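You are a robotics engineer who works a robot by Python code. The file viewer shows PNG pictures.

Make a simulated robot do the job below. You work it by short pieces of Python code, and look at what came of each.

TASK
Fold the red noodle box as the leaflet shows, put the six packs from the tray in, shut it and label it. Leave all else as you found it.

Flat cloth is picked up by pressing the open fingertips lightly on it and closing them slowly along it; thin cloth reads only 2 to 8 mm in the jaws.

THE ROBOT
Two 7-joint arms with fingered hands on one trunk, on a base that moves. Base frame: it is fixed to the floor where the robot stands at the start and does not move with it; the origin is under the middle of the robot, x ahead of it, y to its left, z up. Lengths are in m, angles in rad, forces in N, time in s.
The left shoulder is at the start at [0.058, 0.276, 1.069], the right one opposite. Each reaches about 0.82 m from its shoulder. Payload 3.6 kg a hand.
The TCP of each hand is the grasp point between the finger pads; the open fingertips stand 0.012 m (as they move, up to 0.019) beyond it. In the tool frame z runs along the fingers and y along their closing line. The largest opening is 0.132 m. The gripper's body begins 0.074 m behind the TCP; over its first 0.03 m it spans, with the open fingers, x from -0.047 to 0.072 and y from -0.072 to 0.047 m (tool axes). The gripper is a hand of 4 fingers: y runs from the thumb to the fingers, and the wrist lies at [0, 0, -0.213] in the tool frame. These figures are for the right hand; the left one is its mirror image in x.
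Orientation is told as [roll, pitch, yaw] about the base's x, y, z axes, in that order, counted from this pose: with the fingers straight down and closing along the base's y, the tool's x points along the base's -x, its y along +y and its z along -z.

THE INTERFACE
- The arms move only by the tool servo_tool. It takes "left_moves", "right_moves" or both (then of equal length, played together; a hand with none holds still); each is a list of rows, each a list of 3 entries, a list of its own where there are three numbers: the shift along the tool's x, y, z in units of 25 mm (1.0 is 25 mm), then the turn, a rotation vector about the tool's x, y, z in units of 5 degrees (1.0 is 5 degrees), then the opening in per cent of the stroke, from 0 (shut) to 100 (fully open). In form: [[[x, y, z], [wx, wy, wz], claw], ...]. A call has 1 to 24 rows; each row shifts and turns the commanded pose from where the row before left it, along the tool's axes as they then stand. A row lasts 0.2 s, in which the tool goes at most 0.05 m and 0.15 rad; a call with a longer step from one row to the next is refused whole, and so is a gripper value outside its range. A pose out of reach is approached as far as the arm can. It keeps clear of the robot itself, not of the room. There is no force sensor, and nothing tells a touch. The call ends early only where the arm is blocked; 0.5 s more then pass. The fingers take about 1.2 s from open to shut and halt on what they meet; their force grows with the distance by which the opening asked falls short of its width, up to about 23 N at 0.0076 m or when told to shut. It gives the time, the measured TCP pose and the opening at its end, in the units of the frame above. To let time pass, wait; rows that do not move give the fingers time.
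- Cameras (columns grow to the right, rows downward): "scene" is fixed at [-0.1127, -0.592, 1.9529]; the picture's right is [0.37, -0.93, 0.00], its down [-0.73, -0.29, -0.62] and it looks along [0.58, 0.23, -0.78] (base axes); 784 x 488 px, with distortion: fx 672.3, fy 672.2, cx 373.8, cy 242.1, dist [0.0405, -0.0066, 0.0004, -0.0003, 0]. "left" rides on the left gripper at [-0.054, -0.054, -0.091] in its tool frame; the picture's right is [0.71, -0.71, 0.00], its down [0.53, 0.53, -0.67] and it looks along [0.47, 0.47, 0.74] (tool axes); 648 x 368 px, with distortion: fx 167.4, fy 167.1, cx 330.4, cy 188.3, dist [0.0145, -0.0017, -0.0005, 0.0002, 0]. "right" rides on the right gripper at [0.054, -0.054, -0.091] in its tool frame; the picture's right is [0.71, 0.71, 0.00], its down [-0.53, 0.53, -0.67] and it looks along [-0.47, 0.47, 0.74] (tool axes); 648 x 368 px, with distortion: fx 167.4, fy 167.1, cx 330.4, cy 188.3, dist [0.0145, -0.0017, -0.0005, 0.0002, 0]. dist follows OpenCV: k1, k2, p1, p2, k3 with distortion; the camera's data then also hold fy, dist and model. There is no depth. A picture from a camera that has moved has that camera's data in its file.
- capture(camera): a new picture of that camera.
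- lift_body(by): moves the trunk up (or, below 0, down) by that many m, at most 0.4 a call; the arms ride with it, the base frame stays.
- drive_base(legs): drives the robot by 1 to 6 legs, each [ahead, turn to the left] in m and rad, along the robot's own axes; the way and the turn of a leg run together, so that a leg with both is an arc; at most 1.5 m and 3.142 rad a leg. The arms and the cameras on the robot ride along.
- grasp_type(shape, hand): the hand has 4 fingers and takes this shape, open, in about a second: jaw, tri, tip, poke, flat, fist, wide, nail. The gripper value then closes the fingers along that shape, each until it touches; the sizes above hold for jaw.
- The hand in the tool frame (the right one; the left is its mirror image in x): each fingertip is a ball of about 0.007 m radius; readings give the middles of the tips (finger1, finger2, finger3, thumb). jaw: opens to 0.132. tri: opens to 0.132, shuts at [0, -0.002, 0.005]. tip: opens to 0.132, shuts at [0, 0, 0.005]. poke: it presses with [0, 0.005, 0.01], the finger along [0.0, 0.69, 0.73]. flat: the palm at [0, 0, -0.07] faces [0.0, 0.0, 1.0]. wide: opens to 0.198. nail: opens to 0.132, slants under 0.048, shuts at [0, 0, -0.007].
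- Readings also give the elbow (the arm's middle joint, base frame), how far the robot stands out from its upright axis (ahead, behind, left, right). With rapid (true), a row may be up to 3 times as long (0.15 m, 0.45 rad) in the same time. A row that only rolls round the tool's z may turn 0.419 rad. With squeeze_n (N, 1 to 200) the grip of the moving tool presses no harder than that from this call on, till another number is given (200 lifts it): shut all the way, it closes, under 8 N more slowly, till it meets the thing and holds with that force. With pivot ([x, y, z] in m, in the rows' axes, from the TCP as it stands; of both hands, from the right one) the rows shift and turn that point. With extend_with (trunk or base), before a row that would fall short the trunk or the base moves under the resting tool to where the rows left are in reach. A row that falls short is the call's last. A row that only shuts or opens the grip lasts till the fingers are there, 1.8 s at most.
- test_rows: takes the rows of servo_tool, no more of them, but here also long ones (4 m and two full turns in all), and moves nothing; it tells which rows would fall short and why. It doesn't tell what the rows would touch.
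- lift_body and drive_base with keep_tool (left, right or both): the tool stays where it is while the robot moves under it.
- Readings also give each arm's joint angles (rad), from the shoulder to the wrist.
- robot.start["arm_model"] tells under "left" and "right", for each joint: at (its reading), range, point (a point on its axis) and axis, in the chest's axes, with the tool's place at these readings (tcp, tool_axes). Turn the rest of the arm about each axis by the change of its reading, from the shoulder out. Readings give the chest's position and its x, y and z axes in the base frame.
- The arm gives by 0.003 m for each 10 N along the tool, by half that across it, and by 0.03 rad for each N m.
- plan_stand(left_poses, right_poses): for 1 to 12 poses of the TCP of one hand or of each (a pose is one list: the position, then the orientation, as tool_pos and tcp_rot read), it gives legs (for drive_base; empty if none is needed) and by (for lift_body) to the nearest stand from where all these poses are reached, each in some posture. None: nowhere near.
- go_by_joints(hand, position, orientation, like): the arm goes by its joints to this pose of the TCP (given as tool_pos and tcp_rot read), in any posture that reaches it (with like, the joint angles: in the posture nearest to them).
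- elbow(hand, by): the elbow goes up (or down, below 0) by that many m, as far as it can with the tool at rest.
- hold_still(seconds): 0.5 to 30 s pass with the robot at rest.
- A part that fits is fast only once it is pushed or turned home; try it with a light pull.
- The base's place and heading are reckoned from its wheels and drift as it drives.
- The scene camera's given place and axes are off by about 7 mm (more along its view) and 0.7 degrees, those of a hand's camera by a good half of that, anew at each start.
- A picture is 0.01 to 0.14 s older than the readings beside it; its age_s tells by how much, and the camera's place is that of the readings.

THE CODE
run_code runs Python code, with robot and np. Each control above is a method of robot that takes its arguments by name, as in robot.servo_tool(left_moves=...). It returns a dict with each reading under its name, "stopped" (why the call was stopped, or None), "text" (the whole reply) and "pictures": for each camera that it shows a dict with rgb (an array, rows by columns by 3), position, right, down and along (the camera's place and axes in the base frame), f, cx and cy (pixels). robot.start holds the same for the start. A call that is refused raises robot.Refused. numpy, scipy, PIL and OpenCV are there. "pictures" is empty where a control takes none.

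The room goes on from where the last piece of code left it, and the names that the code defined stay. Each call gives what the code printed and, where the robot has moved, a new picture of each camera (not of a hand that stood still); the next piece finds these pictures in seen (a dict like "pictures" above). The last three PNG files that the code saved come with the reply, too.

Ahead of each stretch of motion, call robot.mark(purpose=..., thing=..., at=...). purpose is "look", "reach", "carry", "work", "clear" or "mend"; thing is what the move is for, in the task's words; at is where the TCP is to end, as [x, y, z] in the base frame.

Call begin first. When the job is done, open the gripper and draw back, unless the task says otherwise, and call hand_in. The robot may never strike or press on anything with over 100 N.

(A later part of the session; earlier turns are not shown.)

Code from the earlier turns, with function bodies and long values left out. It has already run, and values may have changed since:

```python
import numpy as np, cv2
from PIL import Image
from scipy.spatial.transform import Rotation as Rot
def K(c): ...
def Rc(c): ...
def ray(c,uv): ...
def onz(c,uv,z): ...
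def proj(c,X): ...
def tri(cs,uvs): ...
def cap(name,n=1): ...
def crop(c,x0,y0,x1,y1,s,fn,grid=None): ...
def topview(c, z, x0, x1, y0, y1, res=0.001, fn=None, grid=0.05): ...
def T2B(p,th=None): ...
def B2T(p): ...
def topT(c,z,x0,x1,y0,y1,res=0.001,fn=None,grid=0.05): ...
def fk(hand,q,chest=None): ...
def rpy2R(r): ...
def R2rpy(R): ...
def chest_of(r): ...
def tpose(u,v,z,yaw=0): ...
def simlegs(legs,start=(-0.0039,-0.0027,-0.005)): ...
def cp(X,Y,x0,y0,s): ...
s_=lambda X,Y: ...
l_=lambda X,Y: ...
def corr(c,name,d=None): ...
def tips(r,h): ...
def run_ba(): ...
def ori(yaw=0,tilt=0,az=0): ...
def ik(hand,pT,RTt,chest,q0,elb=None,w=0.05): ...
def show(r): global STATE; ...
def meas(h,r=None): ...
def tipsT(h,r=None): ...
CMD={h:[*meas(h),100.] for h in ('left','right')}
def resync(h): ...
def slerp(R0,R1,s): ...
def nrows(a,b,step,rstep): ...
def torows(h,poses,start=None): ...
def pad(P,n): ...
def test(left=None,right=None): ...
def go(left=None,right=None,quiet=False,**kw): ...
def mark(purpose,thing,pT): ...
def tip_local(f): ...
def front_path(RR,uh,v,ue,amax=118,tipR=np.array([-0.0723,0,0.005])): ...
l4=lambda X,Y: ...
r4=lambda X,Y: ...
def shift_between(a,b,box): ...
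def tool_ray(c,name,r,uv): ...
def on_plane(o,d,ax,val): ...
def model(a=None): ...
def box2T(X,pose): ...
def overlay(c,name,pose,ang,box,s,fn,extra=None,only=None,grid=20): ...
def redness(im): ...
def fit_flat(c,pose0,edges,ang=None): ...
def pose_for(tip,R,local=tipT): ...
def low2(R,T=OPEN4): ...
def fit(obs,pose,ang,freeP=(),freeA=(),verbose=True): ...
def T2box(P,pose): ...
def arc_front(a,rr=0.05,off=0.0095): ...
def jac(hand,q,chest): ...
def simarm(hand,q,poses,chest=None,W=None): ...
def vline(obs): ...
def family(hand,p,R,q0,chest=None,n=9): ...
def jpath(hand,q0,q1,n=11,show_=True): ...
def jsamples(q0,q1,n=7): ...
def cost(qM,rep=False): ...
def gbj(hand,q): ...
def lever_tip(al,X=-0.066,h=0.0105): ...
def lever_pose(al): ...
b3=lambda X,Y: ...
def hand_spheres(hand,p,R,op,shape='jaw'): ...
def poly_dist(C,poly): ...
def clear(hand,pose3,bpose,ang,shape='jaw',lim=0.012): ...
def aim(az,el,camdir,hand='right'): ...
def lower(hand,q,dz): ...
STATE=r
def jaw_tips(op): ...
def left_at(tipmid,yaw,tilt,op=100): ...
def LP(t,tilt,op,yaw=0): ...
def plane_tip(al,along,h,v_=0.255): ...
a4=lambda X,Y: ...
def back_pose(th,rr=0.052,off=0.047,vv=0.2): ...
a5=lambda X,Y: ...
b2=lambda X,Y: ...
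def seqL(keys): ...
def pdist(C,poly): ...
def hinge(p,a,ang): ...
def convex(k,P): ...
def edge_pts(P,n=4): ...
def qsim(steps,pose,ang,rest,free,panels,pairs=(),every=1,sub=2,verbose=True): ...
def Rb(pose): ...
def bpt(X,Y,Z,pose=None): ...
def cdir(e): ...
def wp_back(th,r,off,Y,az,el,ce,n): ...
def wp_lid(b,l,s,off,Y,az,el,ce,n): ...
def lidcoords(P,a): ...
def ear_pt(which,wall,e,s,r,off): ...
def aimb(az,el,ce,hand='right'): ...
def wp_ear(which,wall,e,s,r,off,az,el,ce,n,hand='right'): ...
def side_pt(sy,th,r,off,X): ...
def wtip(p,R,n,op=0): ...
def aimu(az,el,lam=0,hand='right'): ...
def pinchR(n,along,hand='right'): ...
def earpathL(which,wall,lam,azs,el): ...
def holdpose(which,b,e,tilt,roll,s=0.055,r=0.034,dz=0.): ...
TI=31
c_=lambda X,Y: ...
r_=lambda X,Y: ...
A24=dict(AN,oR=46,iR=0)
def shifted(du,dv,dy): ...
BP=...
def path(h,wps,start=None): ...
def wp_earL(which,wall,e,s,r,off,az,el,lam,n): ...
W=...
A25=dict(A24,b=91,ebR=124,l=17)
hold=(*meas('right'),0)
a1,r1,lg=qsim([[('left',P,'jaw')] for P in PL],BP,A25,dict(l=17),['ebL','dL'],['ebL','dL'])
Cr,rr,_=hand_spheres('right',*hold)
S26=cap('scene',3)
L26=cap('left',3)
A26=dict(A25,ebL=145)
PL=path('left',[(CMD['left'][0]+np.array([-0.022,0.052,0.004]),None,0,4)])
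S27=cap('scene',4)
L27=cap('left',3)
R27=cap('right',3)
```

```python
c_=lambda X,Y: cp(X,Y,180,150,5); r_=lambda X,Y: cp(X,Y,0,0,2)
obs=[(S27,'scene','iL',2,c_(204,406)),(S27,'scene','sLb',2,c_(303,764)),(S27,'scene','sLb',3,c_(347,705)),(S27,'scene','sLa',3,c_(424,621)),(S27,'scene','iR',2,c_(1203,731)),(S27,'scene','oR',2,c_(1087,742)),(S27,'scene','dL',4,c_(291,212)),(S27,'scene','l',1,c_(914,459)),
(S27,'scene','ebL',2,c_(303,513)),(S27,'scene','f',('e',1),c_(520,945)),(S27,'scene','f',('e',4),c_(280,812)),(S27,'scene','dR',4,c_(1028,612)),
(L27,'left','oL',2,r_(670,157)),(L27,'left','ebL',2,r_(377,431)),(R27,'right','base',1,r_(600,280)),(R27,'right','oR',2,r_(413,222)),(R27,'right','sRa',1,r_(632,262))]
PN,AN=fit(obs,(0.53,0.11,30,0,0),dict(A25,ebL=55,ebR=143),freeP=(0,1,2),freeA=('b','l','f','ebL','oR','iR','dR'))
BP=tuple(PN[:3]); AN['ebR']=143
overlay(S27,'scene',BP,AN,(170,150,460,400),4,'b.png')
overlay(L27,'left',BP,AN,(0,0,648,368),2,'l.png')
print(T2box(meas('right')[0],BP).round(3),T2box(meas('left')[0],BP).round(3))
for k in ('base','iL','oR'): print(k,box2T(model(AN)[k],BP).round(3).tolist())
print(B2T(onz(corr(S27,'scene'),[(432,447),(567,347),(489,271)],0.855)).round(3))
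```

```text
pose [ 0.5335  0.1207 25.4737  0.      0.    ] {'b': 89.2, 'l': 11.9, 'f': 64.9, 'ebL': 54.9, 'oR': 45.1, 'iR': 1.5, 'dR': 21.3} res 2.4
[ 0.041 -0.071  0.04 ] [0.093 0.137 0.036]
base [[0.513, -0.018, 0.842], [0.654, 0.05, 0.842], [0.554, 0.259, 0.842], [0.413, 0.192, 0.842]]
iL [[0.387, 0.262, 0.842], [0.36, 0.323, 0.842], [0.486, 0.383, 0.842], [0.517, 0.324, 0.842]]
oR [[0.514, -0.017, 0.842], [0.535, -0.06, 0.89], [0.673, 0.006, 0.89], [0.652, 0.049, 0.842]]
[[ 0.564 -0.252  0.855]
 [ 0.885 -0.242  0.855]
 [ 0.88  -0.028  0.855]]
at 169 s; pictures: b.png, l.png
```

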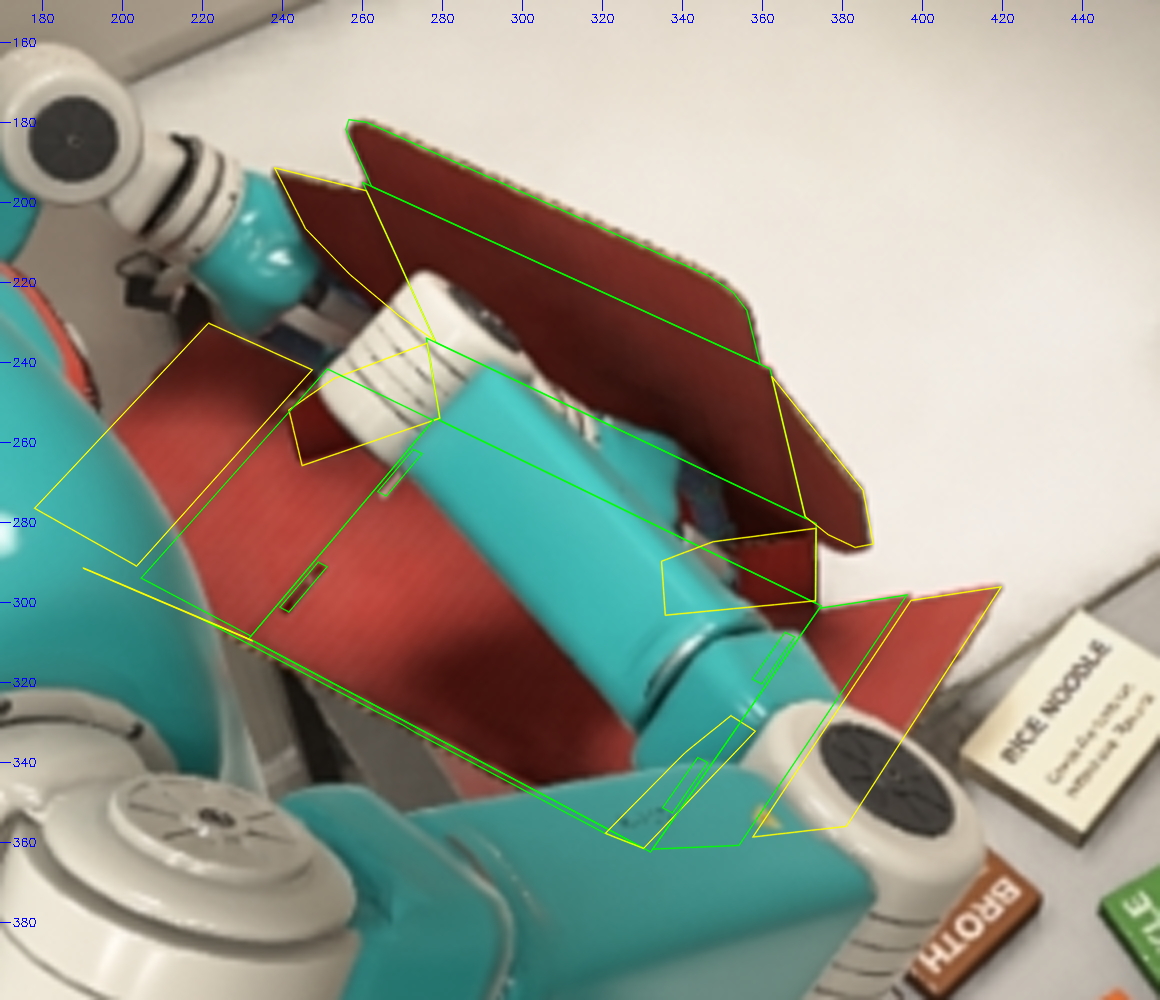

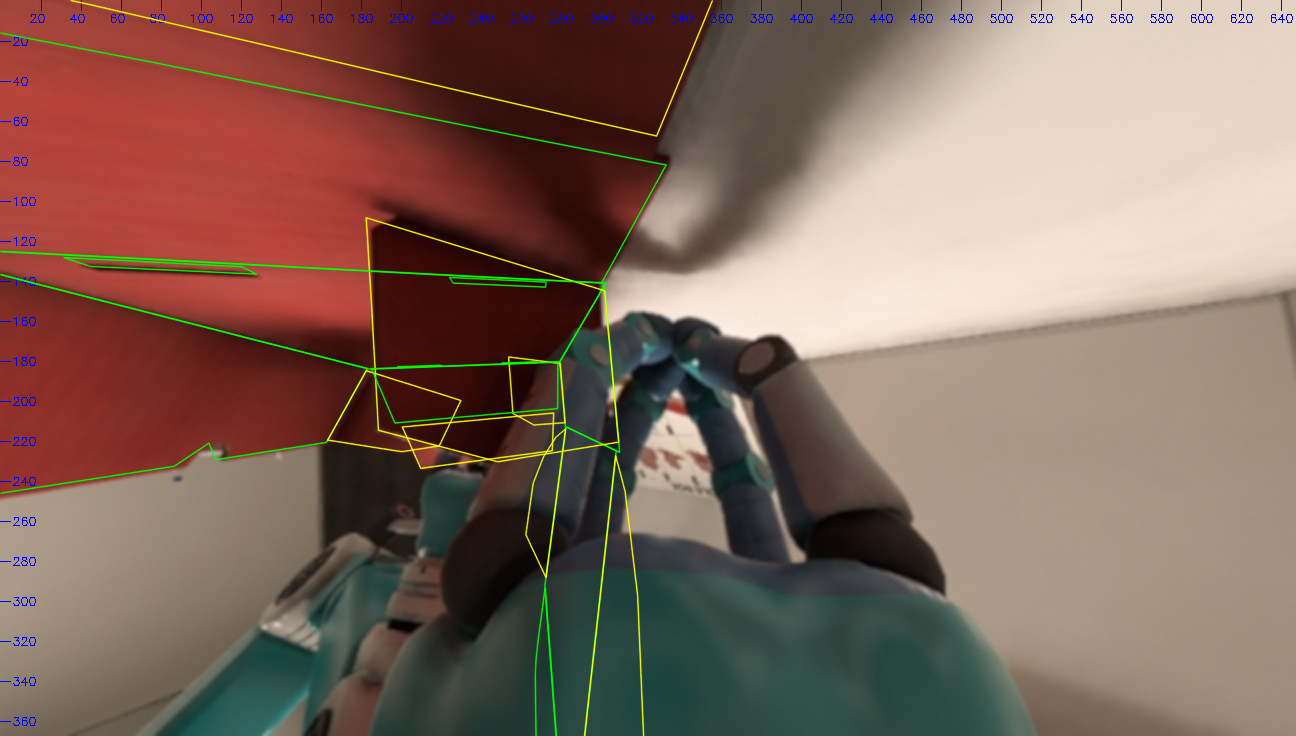

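```python
W=[wtip((0.075,0.162,0.034),aimu(-66,45,188,'left'),2),
 wp_earL('ebL',89,58,0.054,0.028,0.012,-70,45,188,2),wp_earL('ebL',89,85,0.053,0.028,0.010,-68,45,188,3),wp_earL('ebL',89,118,0.053,0.028,0.010,-60,45,188,3)]
PL=path('left',W)
hold=(*meas('right'),0); Cr,rr,_=hand_spheres('right',*hold)
def sep(h,P,other):
    C,rad,_=hand_spheres(h,*P); Co,ro,_=hand_spheres('right' if h=='left' else 'left',*other); return round(float((np.linalg.norm(C[:,None]-Co[None],axis=2)-rad[:,None]-ro[None]).min()),3)
a1,r1,lg=qsim([[('left',P,'jaw')] for P in PL],BP,AN,dict(ebL=55),['ebL','dL'],['ebL','dL'])
for P,a,(q,e) in zip(PL,lg,simarm('left',STATE['left_joint angles'],PL)):
    print(T2box(P[0],BP).round(3),q.round(2),e.round(2),{k:v for k,v in clear('left',P,BP,a,lim=0.012).items() if k!='ebL'},sep('left',P,hold))
test(PL)
```

```text
0 {'ebL': 55, 'dL': 0} []
1 {'ebL': 55, 'dL': 0} []
2 {'ebL': 57, 'dL': 0} ['ebL/l:f2']
3 {'ebL': 68, 'dL': 0} ['ebL/l:f2']
4 {'ebL': 75, 'dL': 0} ['ebL/l:f2']
5 {'ebL': 83, 'dL': 0} ['ebL/l:f2']
6 {'ebL': 90, 'dL': 0} ['ebL/l:f2']
7 {'ebL': 100, 'dL': 0} ['ebL/l:f2']
8 {'ebL': 110, 'dL': 0} ['ebL/l:f2']
9 {'ebL': 120, 'dL': 0} ['ebL/l:f3']
[0.083 0.152 0.037] [-0.17 -0.02 -0.08  2.05  0.53 -1.33 -1.72] [0.15 0.35 0.97] {'dL': 'body 8'} 0.13
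[0.074 0.165 0.038] [-0.2   0.01 -0.06  2.08  0.58 -1.35 -1.75] [0.13 0.36 0.97] {} 0.141
[0.056 0.16  0.035] [-0.24  0.01 -0.1   2.11  0.59 -1.34 -1.77] [0.12 0.35 0.97] {} 0.135
[0.038 0.155 0.032] [-0.28  0.01 -0.13  2.13  0.59 -1.34 -1.8 ] [0.11 0.35 0.97] {} 0.132
[0.034 0.147 0.032] [-0.29 -0.01 -0.15  2.13  0.55 -1.33 -1.78] [0.11 0.34 0.97] {} 0.124
[0.029 0.139 0.032] [-0.3  -0.03 -0.18  2.14  0.51 -1.32 -1.77] [0.11 0.34 0.97] {} 0.116
[0.025 0.131 0.032] [-0.32 -0.05 -0.2   2.14  0.48 -1.3  -1.76] [0.11 0.33 0.97] {} 0.108
[0.025 0.121 0.032] [-0.33 -0.09 -0.23  2.14  0.41 -1.27 -1.73] [0.1  0.31 0.98] {} 0.097
[0.025 0.11  0.032] [-0.34 -0.14 -0.26  2.13  0.34 -1.24 -1.7 ] [0.1  0.3  0.98] {} 0.087
[0.025 0.1   0.032] [-0.36 -0.18 -0.29  2.12  0.26 -1.21 -1.66] [0.1  0.28 0.98] {} 0.076
left 10 every row is in reach
left
at 169 s; pictures: scene
```

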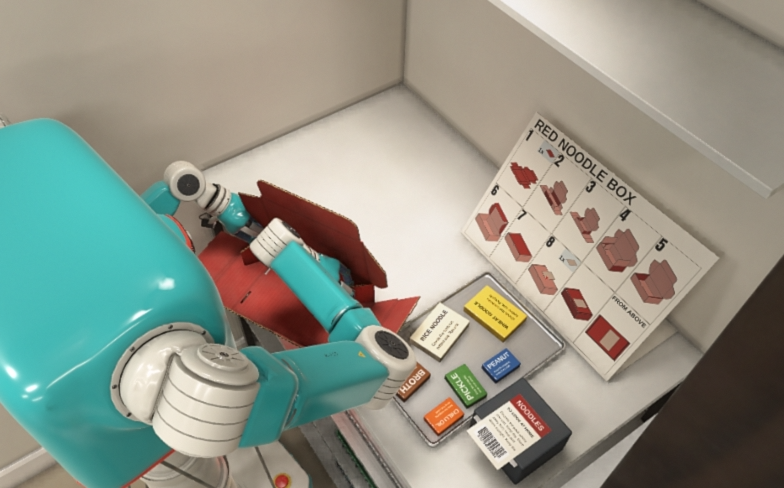

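```python
mark('mend','left back ear of the red noodle box',PL[6][0])
r=go(PL[:7])
print('right err',(meas('right')[0]-CMD['right'][0]).round(4))
S28=cap('scene',3); L28=cap('left',3)
overlay(S28,'scene',BP,lg[6],(170,150,460,400),4,'b.png')
overlay(L28,'left',BP,lg[6],(0,0,648,368),2,'l.png')
```

```text
left p [0.5002 0.2502 0.8752] z [ 0.52 -0.48 -0.71] y [-0.22 -0.88  0.42] open 0.0 elb [0.108 0.329 0.976] q [-0.31 -0.05 -0.2   2.14  0.47 -1.31 -1.75]
right p [0.6011 0.0748 0.8819] z [ 0.48 -0.21 -0.85] y [-0.26  0.89 -0.37] open 0.0039 elb [ 0.505 -0.17   1.075] q [ 0.83  0.24 -1.29  1.68  0.34 -1.84 -0.35]
chest [0.195 0.08  1.279] t 170.4
left joints allow a turn about the tool's z of [4.363, -0.175]
 err left [0.1 0.4 0.5] [0.1 0.2 0. ]
right err [-0.     -0.0004  0.0043]
at 170 s; pictures: scene, left, b.png, l.png
```

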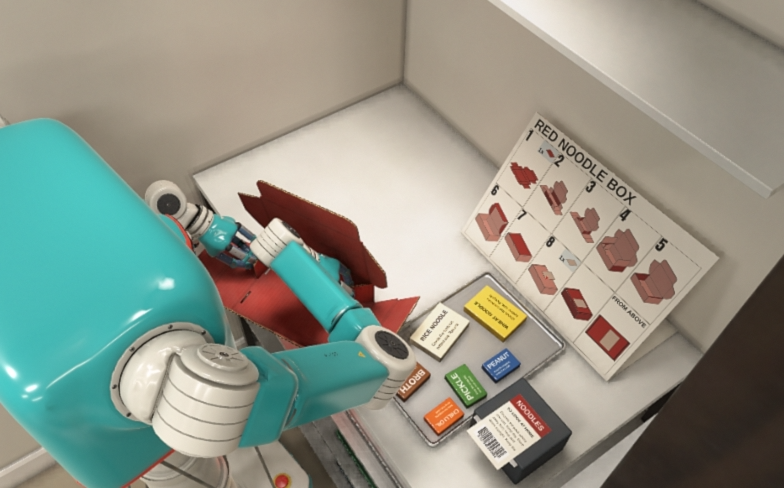

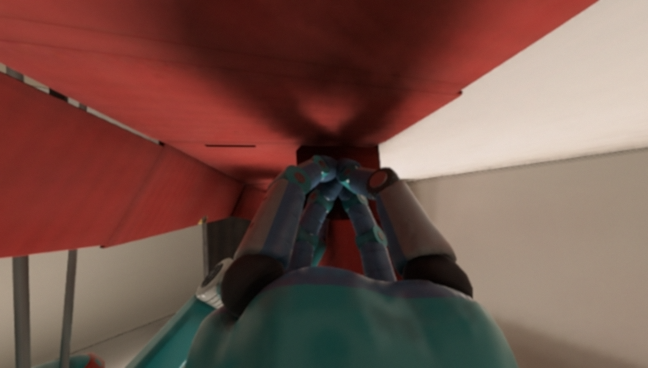

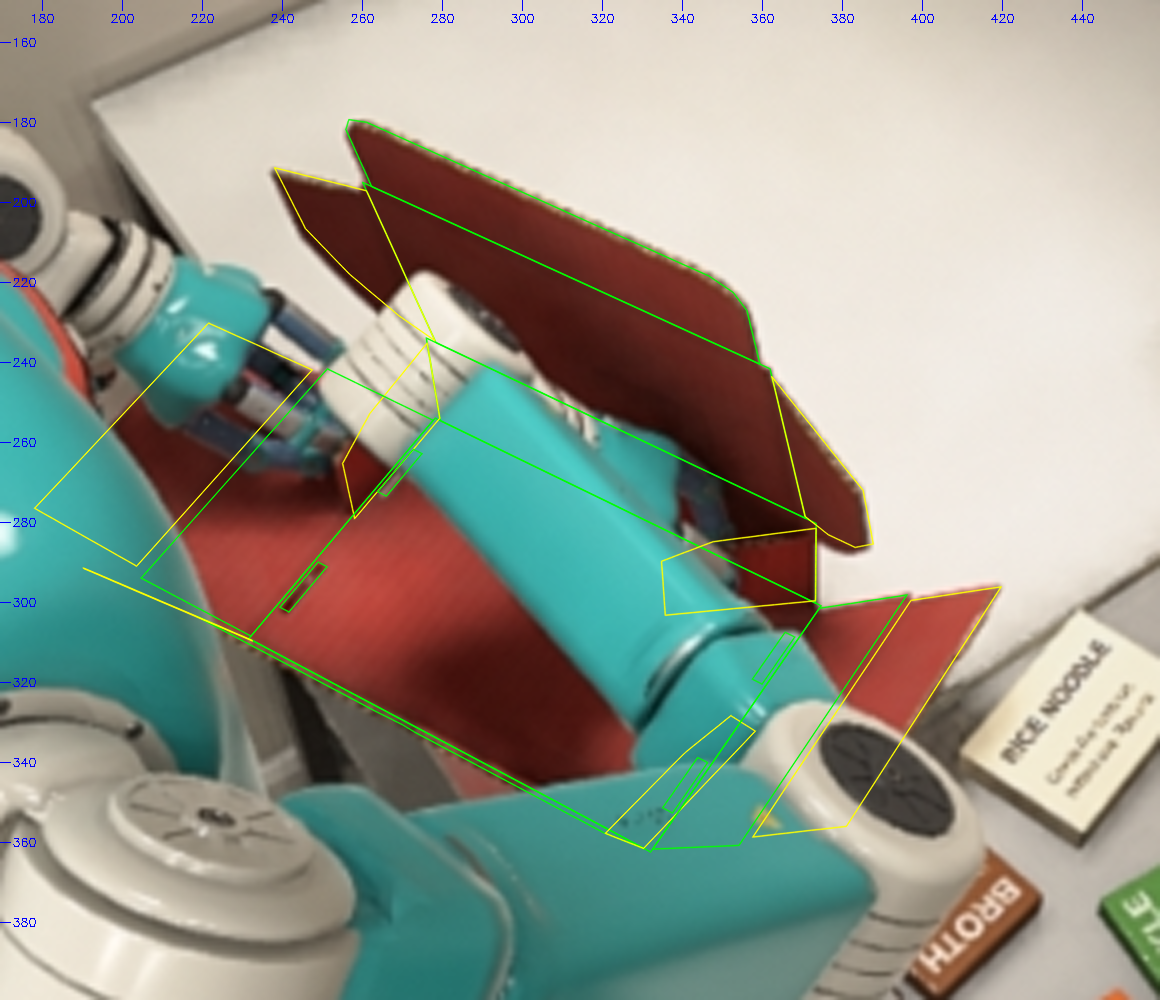

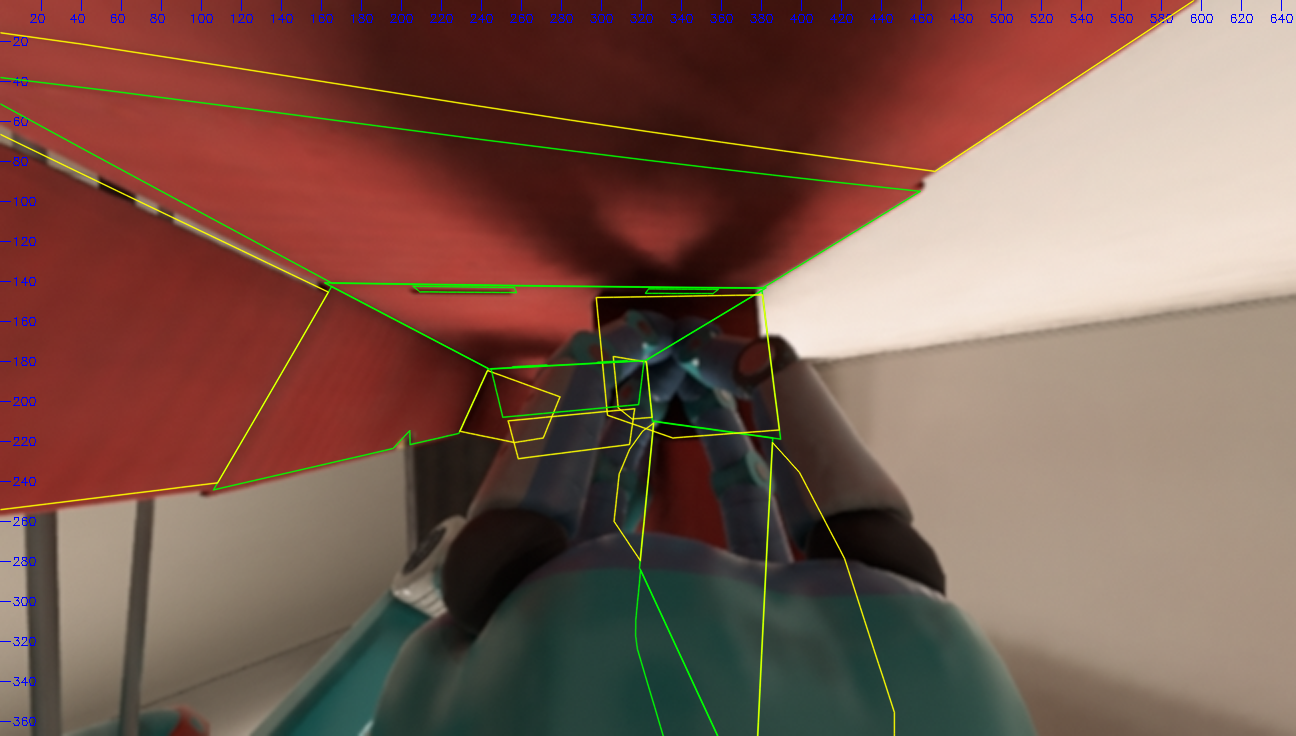

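```python
W=[wp_earL('ebL',89,116,0.053,0.028,0.010,-60,45,188,3),wp_earL('ebL',89,140,0.053,0.028,0.010,-50,45,188,3)]
PL=path('left',W)
mark('work','left back ear of the red noodle box',PL[-1][0])
r=go(PL)
print('right err',(meas('right')[0]-CMD['right'][0]).round(4))
S29=cap('scene',3); L29=cap('left',3)
overlay(S29,'scene',BP,dict(AN,ebL=140),(170,150,460,400),4,'b.png')
overlay(L29,'left',BP,dict(AN,ebL=140),(0,0,648,368),2,'l.png')
```

```text
left p [0.53   0.209  0.8753] z [ 0.64 -0.29 -0.71] y [ 0.06 -0.9   0.42] open 0.0 elb [0.109 0.305 0.979] q [-0.31 -0.11 -0.44  2.09  0.04 -1.1  -1.28]
right p [0.601  0.0748 0.8819] z [ 0.48 -0.21 -0.85] y [-0.26  0.89 -0.37] open 0.0039 elb [ 0.505 -0.174  1.076] q [ 0.83  0.24 -1.29  1.68  0.34 -1.84 -0.35]
chest [0.195 0.08  1.278] t 172.6
left joints allow a turn about the tool's z of [4.712, 0.0]
 err left [ 0.4 -0.1  0.7] [0.  0.1 0.2]
right err [-0.0001 -0.0005  0.0043]
at 173 s; pictures: scene, left, b.png, l.png
```

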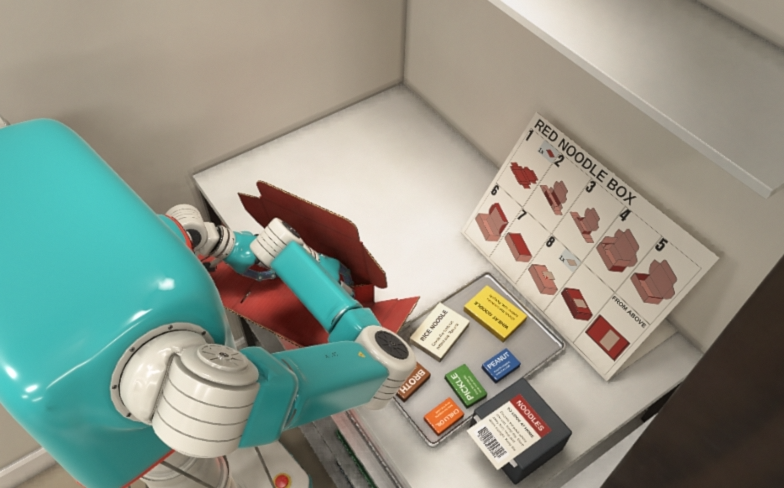

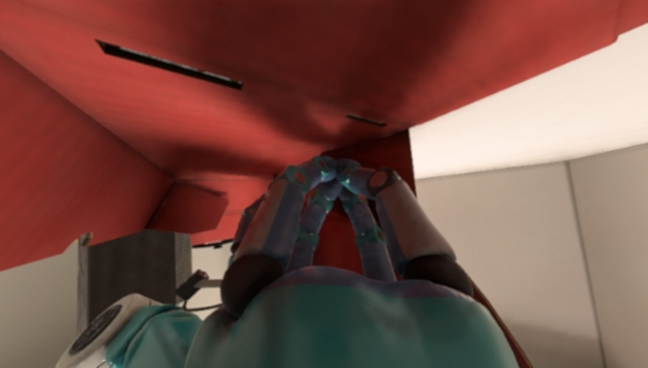

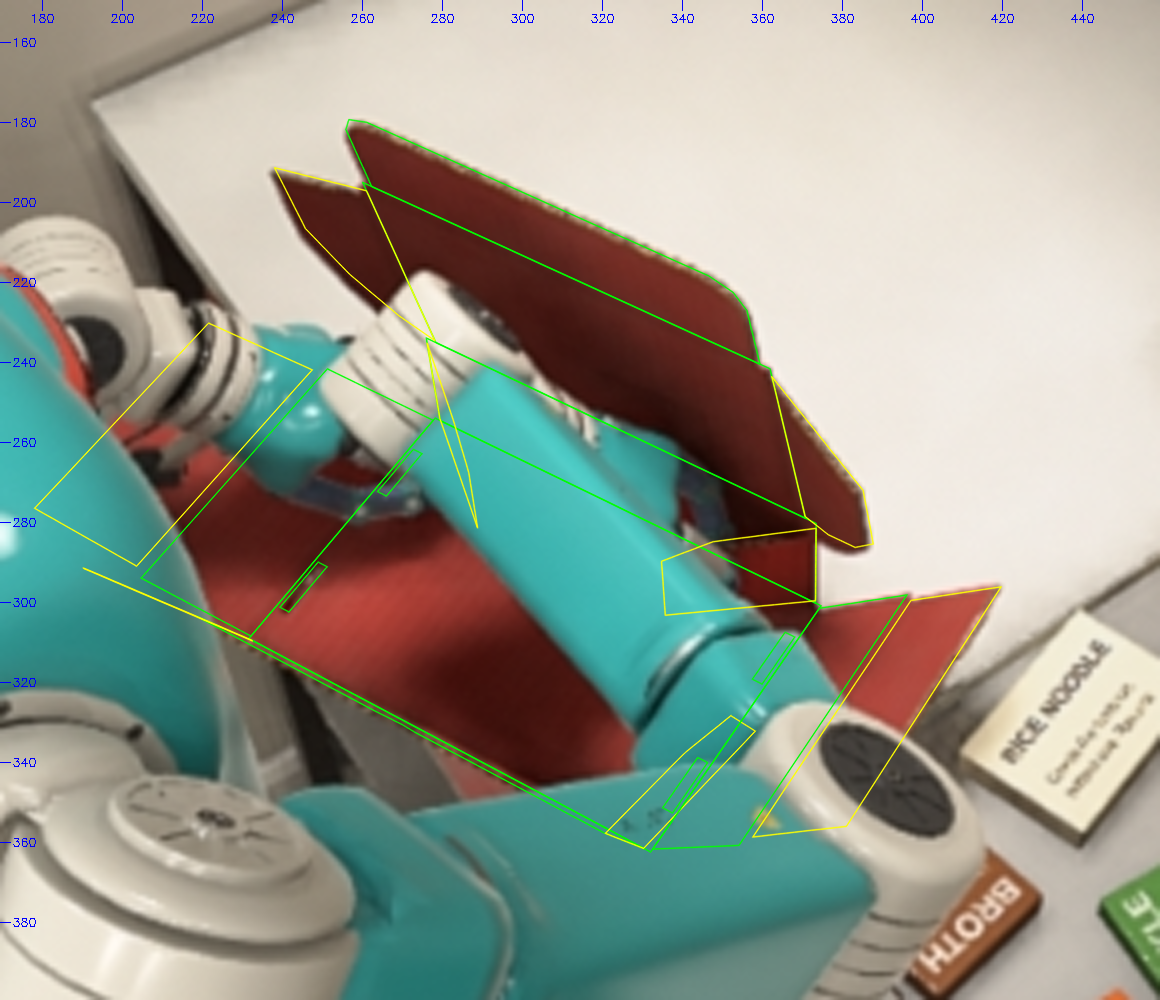

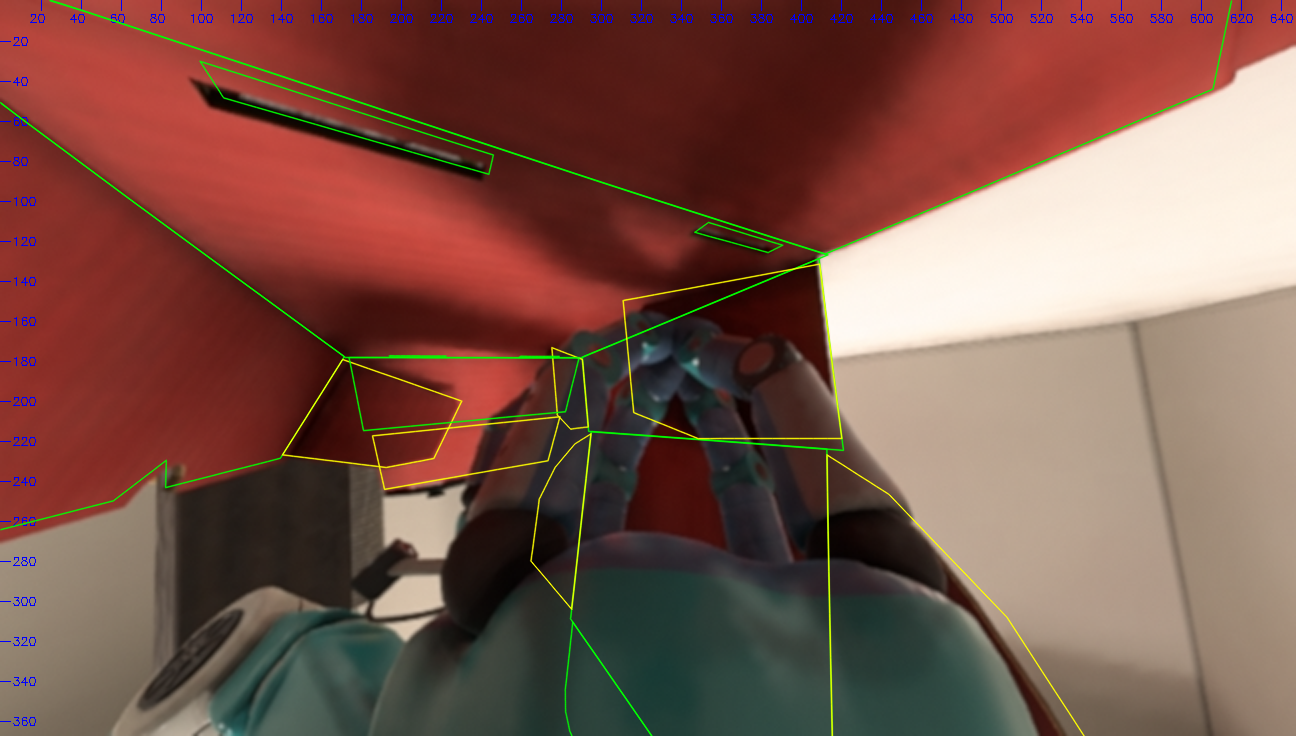

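```python
hc=bpt(0.078,-0.113,0)
PL=[]
for a in np.linspace(0,-16,7)[1:]:
    Rz=Rot.from_euler('z',a,degrees=True).as_matrix(); PL.append((hc+Rz@(CMD['left'][0]-hc),Rz@CMD['left'][1],0))
print([sep('left',P,hold) for P in PL])
mark('mend','red noodle box',PL[-1][0])
r=go(PL[:3],quiet=True); e=meas('left')[0]-CMD['left'][0]; print(e.round(4))
if np.linalg.norm(e)<0.004: r=go(PL[3:])
print('right err',(meas('right')[0]-CMD['right'][0]).round(4))
BPa=BP; BP=shifted(0,0,-14); print(BP)
S30=cap('scene',3); L30=cap('left',3)
overlay(S30,'scene',BP,dict(AN,ebL=150,ebR=129),(170,150,460,400),4,'b.png')
overlay(L30,'left',BP,dict(AN,ebL=150,ebR=129),(0,0,648,368),2,'l.png')
```

```text
[0.057, 0.06, 0.064, 0.067, 0.072, 0.076]
[-0.0013 -0.0008  0.0002]
left p [0.5771 0.2369 0.8732] z [ 0.54 -0.46 -0.71] y [-0.19 -0.88  0.43] open 0.0 elb [0.185 0.378 0.968] q [-0.04  0.08 -0.31  1.94  0.46 -1.2  -1.47]
right p [0.6015 0.0746 0.8812] z [ 0.48 -0.21 -0.85] y [-0.26  0.89 -0.37] open 0.0039 elb [ 0.505 -0.174  1.076] q [ 0.83  0.24 -1.29  1.68  0.34 -1.84 -0.35]
chest [0.195 0.081 1.278] t 174.6
left joints allow a turn about the tool's z of [4.538, -0.698]
 err left [-0.5 -0.1 -1.4] [0.  0.2 0.2]
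right err [ 0.0004 -0.0006  0.0036]
(np.float64(0.5536268669154725), np.float64(0.1474824504614829), np.float64(11.473691081633795))
at 175 s; pictures: scene, left, b.png, l.png
```

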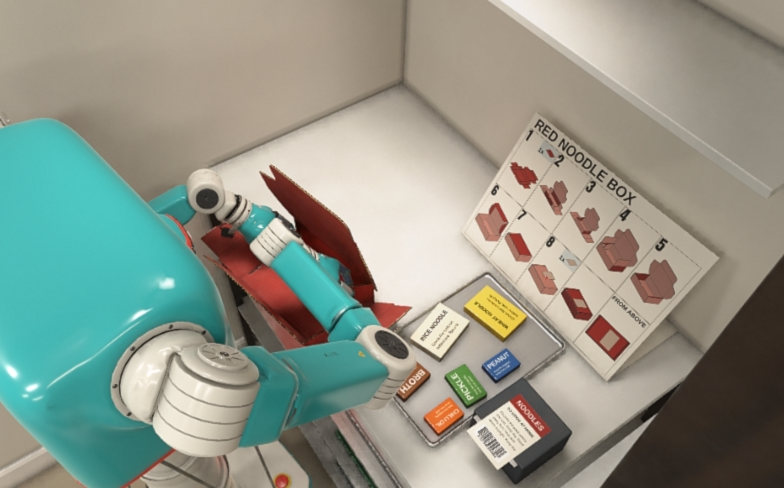

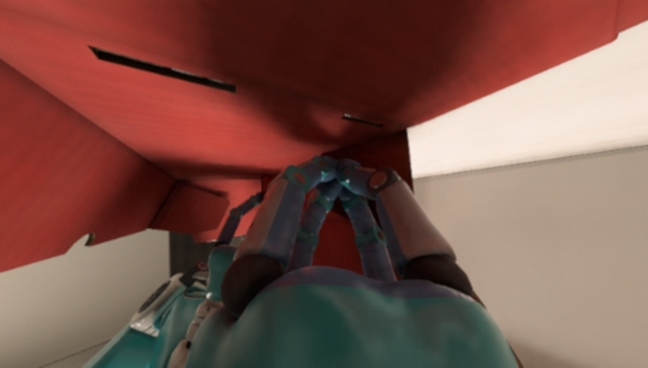

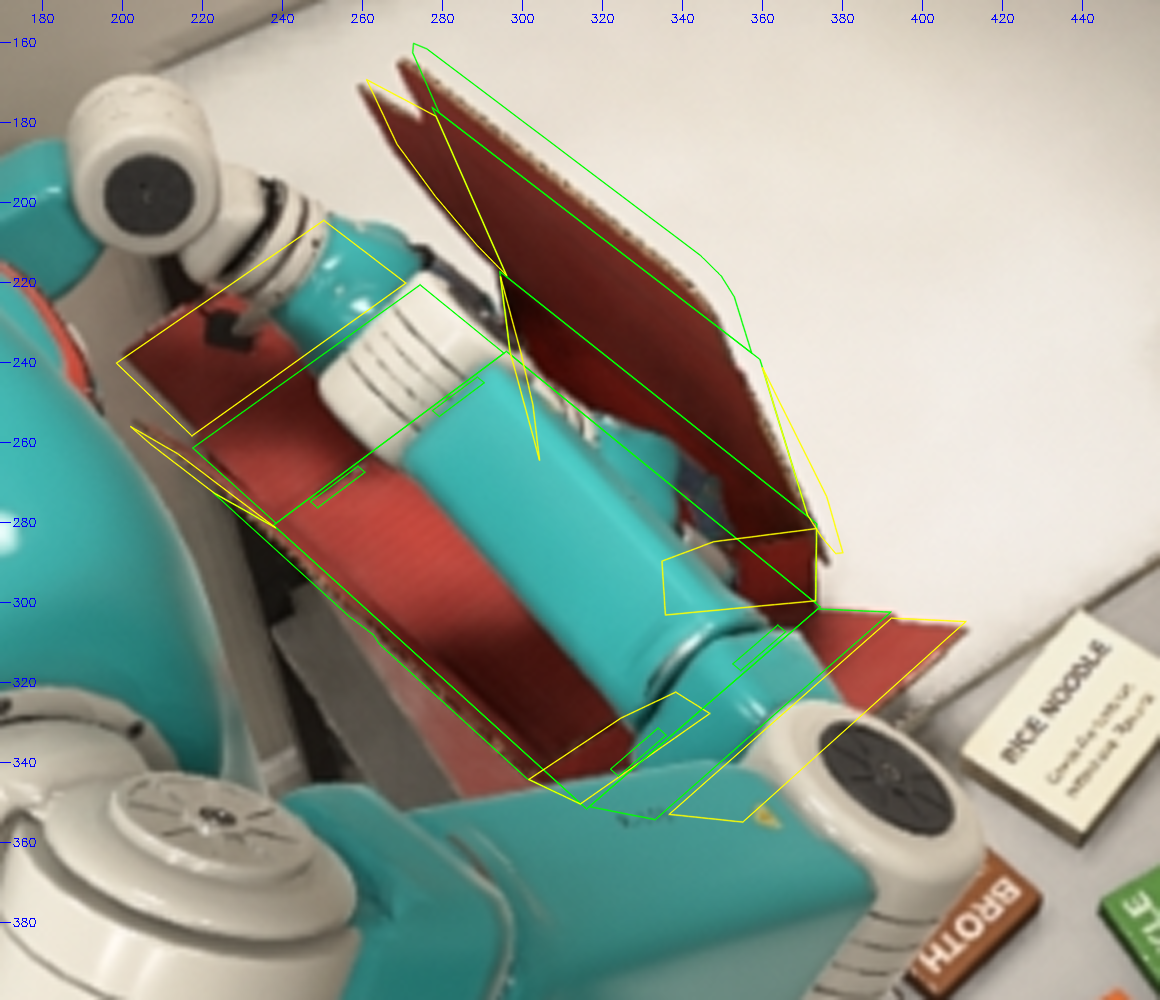

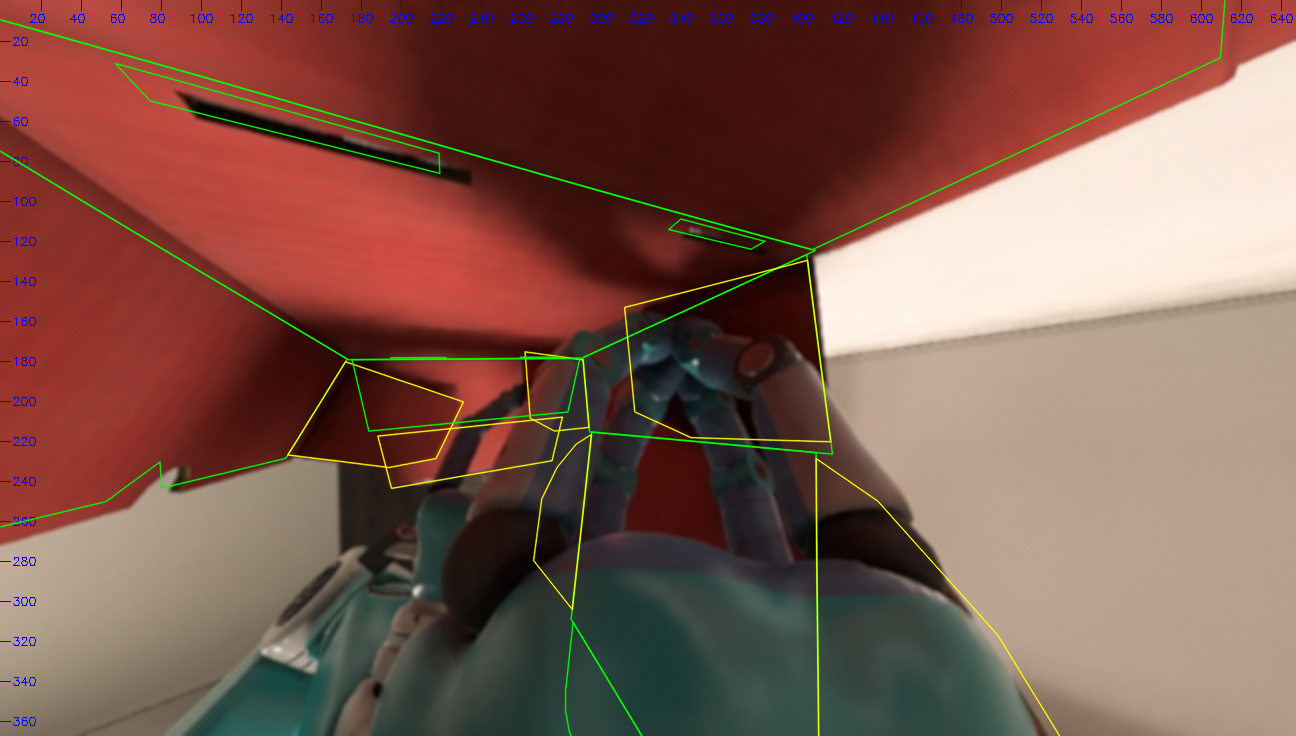

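```python
BP=shifted(0.0005,0,-15); print(BP)
A30=dict(AN,ebL=73,ebR=125,l=15,efL=-2)
LAM=170
WL=[wtip((0.005,0.125,0.06),aimu(-60,45,186,'left'),3),wtip((-0.04,0.19,0.075),aimu(-72,45,180,'left'),3),wtip((-0.128,0.215,0.06),aimu(-86,42,LAM,'left'),4),wtip((-0.142,0.185,0.022),aimu(-88,40,LAM,'left'),3)]
PL=path('left',WL)
Wrev=[(*holdpose('ebR',b,e,TI,0,dz=dz),0,2) for b,e,dz in ((84,110,-0.002),(74,97,-0.001),(62,86,0.0))]
pr,Rr=Wrev[-1][:2]; Rpin=Rot.from_euler('z',0).as_matrix()@Rr
pinb=bpt(0.02,-0.008,0)
WR=Wrev+[(None,None,30,2),(pr+[0,0,0.052],None,30,3),(pinb+[0,0,0.085],Rpin,10,3),(pinb+[0,0,0.02],Rpin,0,3),(pinb+[0,0,0.0055],Rpin,0,2)]
PR=[tuple(CMD['right'])]*3+path('right',WR)
Arest=dict(A30,b=56,ebR=76)
for i,(P,(q,e)) in enumerate(zip(PL,simarm('left',STATE['left_joint angles'],PL))): print('L',T2box(P[0],BP).round(3),q.round(2),e.round(2),clear('left',P,BP,A30,lim=0.012),sep('left',P,PR[min(i,len(PR)-1)]))
for P,(q,e) in list(zip(PR,simarm('right',STATE['right_joint angles'],PR)))[8:]: print('R',T2box(P[0],BP).round(3),q.round(2),e.round(2),clear('right',P,BP,Arest,lim=0.012))
print(Rpin[:,2]); test(PL,PR)
```

```text
(np.float64(0.5558038595234056), np.float64(0.14919432143385472), np.float64(10.473691081633795))
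L [0.026 0.098 0.043] [-0.05  0.13 -0.29  1.99  0.55 -1.24 -1.5 ] [0.18 0.4  0.97] {'ebL': 'f4 -10'} 0.086
L [0.015 0.113 0.053] [-0.06  0.18 -0.26  2.05  0.63 -1.29 -1.53] [0.17 0.41 0.97] {'ebL': 'f4 -8'} 0.099
L [0.003 0.128 0.064] [-0.07  0.23 -0.23  2.1   0.71 -1.34 -1.55] [0.16 0.43 0.97] {'ebL': 'f4 -1'} 0.114
L [-0.012  0.15   0.069] [-0.1   0.29 -0.18  2.13  0.83 -1.38 -1.59] [0.15 0.45 0.98] {} 0.151
L [-0.026  0.172  0.074] [-0.12  0.35 -0.12  2.15  0.94 -1.42 -1.63] [0.14 0.46 0.98] {} 0.187
L [-0.041  0.193  0.079] [-0.15  0.4  -0.07  2.16  1.05 -1.46 -1.67] [0.13 0.48 0.99] {} 0.225
L [-0.063  0.2    0.075] [-0.2   0.42 -0.05  2.18  1.11 -1.47 -1.71] [0.11 0.48 0.99] {} 0.252
L [-0.085  0.206  0.071] [-0.25  0.44 -0.03  2.19  1.17 -1.48 -1.75] [0.1  0.49 1.  ] {} 0.279
L [-0.106  0.212  0.067] [-0.3   0.46 -0.02  2.19  1.22 -1.5  -1.79] [0.08 0.49 1.01] {} 0.305
L [-0.128  0.219  0.063] [-0.35  0.48 -0.    2.19  1.27 -1.51 -1.83] [0.06 0.49 1.01] {} 0.314
L [-0.133  0.209  0.051] [-0.36  0.46 -0.04  2.17  1.25 -1.49 -1.87] [0.06 0.48 1.01] {} 0.303
L [-0.138  0.199  0.038] [-0.37  0.43 -0.07  2.14  1.23 -1.47 -1.91] [0.06 0.47 1.01] {} 0.3
L [-0.142  0.189  0.025] [-0.38  0.41 -0.1   2.11  1.21 -1.44 -1.95] [0.06 0.47 1.  ] {'efL': 'f3 11'} 0.298
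R [ 0.045 -0.117  0.061] [ 0.92  0.53 -1.14  1.69  1.01 -1.52 -1.2 ] [ 0.54 -0.25  1.13] {'ebR': 'f4 -7'}
R [ 0.045 -0.117  0.061] [ 0.92  0.53 -1.14  1.69  1.01 -1.52 -1.2 ] [ 0.54 -0.25  1.13] {'ebR': 'f1 -8'}
R [ 0.045 -0.117  0.061] [ 0.92  0.53 -1.14  1.69  1.01 -1.52 -1.2 ] [ 0.54 -0.25  1.13] {'ebR': 'f1 -2'}
R [ 0.045 -0.117  0.078] [ 0.94  0.54 -1.12  1.73  1.04 -1.55 -1.19] [ 0.54 -0.25  1.14] {'ebR': 'f4 0'}
R [ 0.045 -0.117  0.095] [ 0.97  0.55 -1.1   1.75  1.07 -1.58 -1.17] [ 0.55 -0.25  1.15] {'ebR': 'f4 7'}
R [ 0.045 -0.117  0.113] [ 0.99  0.56 -1.08  1.78  1.09 -1.61 -1.16] [ 0.55 -0.25  1.15] {}
R [ 0.037 -0.081  0.104] [ 1.    0.46 -1.11  1.73  1.06 -1.62 -1.11] [ 0.55 -0.22  1.14] {}
R [ 0.028 -0.044  0.094] [ 1.02  0.36 -1.14  1.67  1.03 -1.61 -1.06] [ 0.55 -0.19  1.14] {}
R [ 0.02  -0.008  0.085] [ 1.03  0.25 -1.17  1.58  1.   -1.6  -1.03] [ 0.54 -0.15  1.13] {}
R [ 0.02  -0.008  0.063] [ 1.01  0.24 -1.2   1.54  0.97 -1.56 -1.05] [ 0.54 -0.15  1.12] {}
R [ 0.02  -0.008  0.042] [ 0.98  0.23 -1.22  1.5   0.94 -1.51 -1.07] [ 0.53 -0.15  1.12] {}
R [ 0.02  -0.008  0.02 ] [ 0.96  0.21 -1.25  1.45  0.92 -1.47 -1.09] [ 0.53 -0.15  1.11] {'base': 'f1 6', 'table': 'f1 9'}
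R [ 0.02  -0.008  0.013] [ 0.95  0.21 -1.26  1.43  0.91 -1.45 -1.09] [ 0.52 -0.15  1.11] {'base': 'f1 -1', 'table': 'f1 2'}
R [ 0.02  -0.008  0.005] [ 0.94  0.2  -1.26  1.41  0.9  -1.43 -1.1 ] [ 0.52 -0.15  1.1 ] {'base': 'f1 -8', 'table': 'f1 -6'}
[ 0.04384367  0.04464111 -0.99804053]
left 13 every row is in reach
left 
right 22 every row is in reach
right
at 175 s; pictures: scene
```

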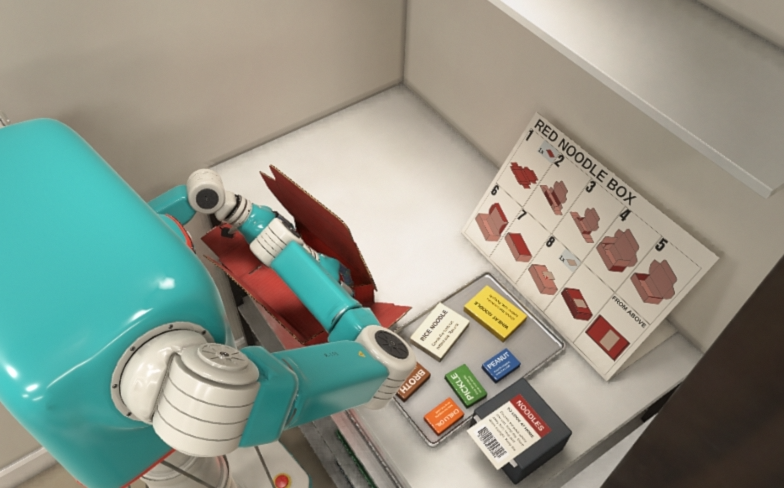

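```python
LAM=145
WL=[wtip((0.005,0.125,0.06),aimu(-58,45,180,'left'),3),wtip((-0.04,0.185,0.08),aimu(-66,45,165,'left'),3),wtip((-0.128,0.212,0.065),aimu(-78,42,LAM,'left'),4),wtip((-0.142,0.185,0.022),aimu(-82,38,LAM,'left'),3)]
PL=path('left',WL)
Wrev=[(*holdpose('ebR',b,e,TI,0,dz=dz),0,2) for b,e,dz in ((84,110,-0.002),(74,96,-0.001),(60,82,0.0))]
pr,Rr=Wrev[-1][:2]; Rpin=Rr
WR=Wrev+[(None,None,36,1),(pr+[0,0,0.056],None,36,3),(pinb+[0,0,0.095],Rpin,12,3),(pinb+[0,0,0.02],Rpin,0,3),(pinb+[0,0,0.005],Rpin,0,2)]
PRx=path('right',WR); PR=[tuple(CMD['right'])]*4+PRx[:6]
S=simarm('left',STATE['left_joint angles'],PL); print(max(e[1] for q,e in S),S[-1][0].round(2),[clear('left',P,BP,A30,lim=0.012) for P in PL[3:]])
test(PL,PR)
mark('reach','left front ear of the red noodle box',PL[-1][0])
r=go(PL,PR)
S31=cap('scene',3); L31=cap('left',3); R31=cap('right',3)
A31=dict(A30,b=60,ebR=82)
overlay(S31,'scene',BP,A31,(170,110,460,400),4,'b.png')
overlay(L31,'left',BP,A31,(0,0,648,368),2,'l.png')
overlay(R31,'right',BP,A31,(0,0,648,368),2,'r.png')
```

```text
0.43822052726275623 [-0.44  0.24  0.01  2.12  1.15 -1.51 -1.56] [{}, {}, {}, {}, {}, {}, {}, {}, {}, {}]
left 13 every row is in reach
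left 
right 10 every row is in reach
right 
left p [0.3821 0.3074 0.8667] z [ 0.25 -0.74 -0.62] y [ 0.03 -0.63  0.77] open 0.0 elb [0.042 0.407 0.996] q [-0.45  0.23  0.02  2.13  1.13 -1.52 -1.56]
right p [0.614  0.0446 0.8993] z [ 0.18  0.03 -0.98] y [-0.8   0.59 -0.13] open 0.0039 elb [ 0.534 -0.245  1.12 ] q [ 0.9   0.52 -1.19  1.8   0.83 -1.54 -1.  ]
chest [0.194 0.081 1.278] t 177.6
left joints allow a turn about the tool's z of [1.571, -2.269]
right joints allow a turn about the tool's z of [3.84, -2.443]
 err left [ 0.8 -1.7 -0.7] [ 0.3 -0.1  0.2]
 err right [ 0.2 -1.8  2.1] [ 0.1 -0.3 -0.1]
at 178 s; pictures: scene, right, left, b.png, l.png, r.png
```

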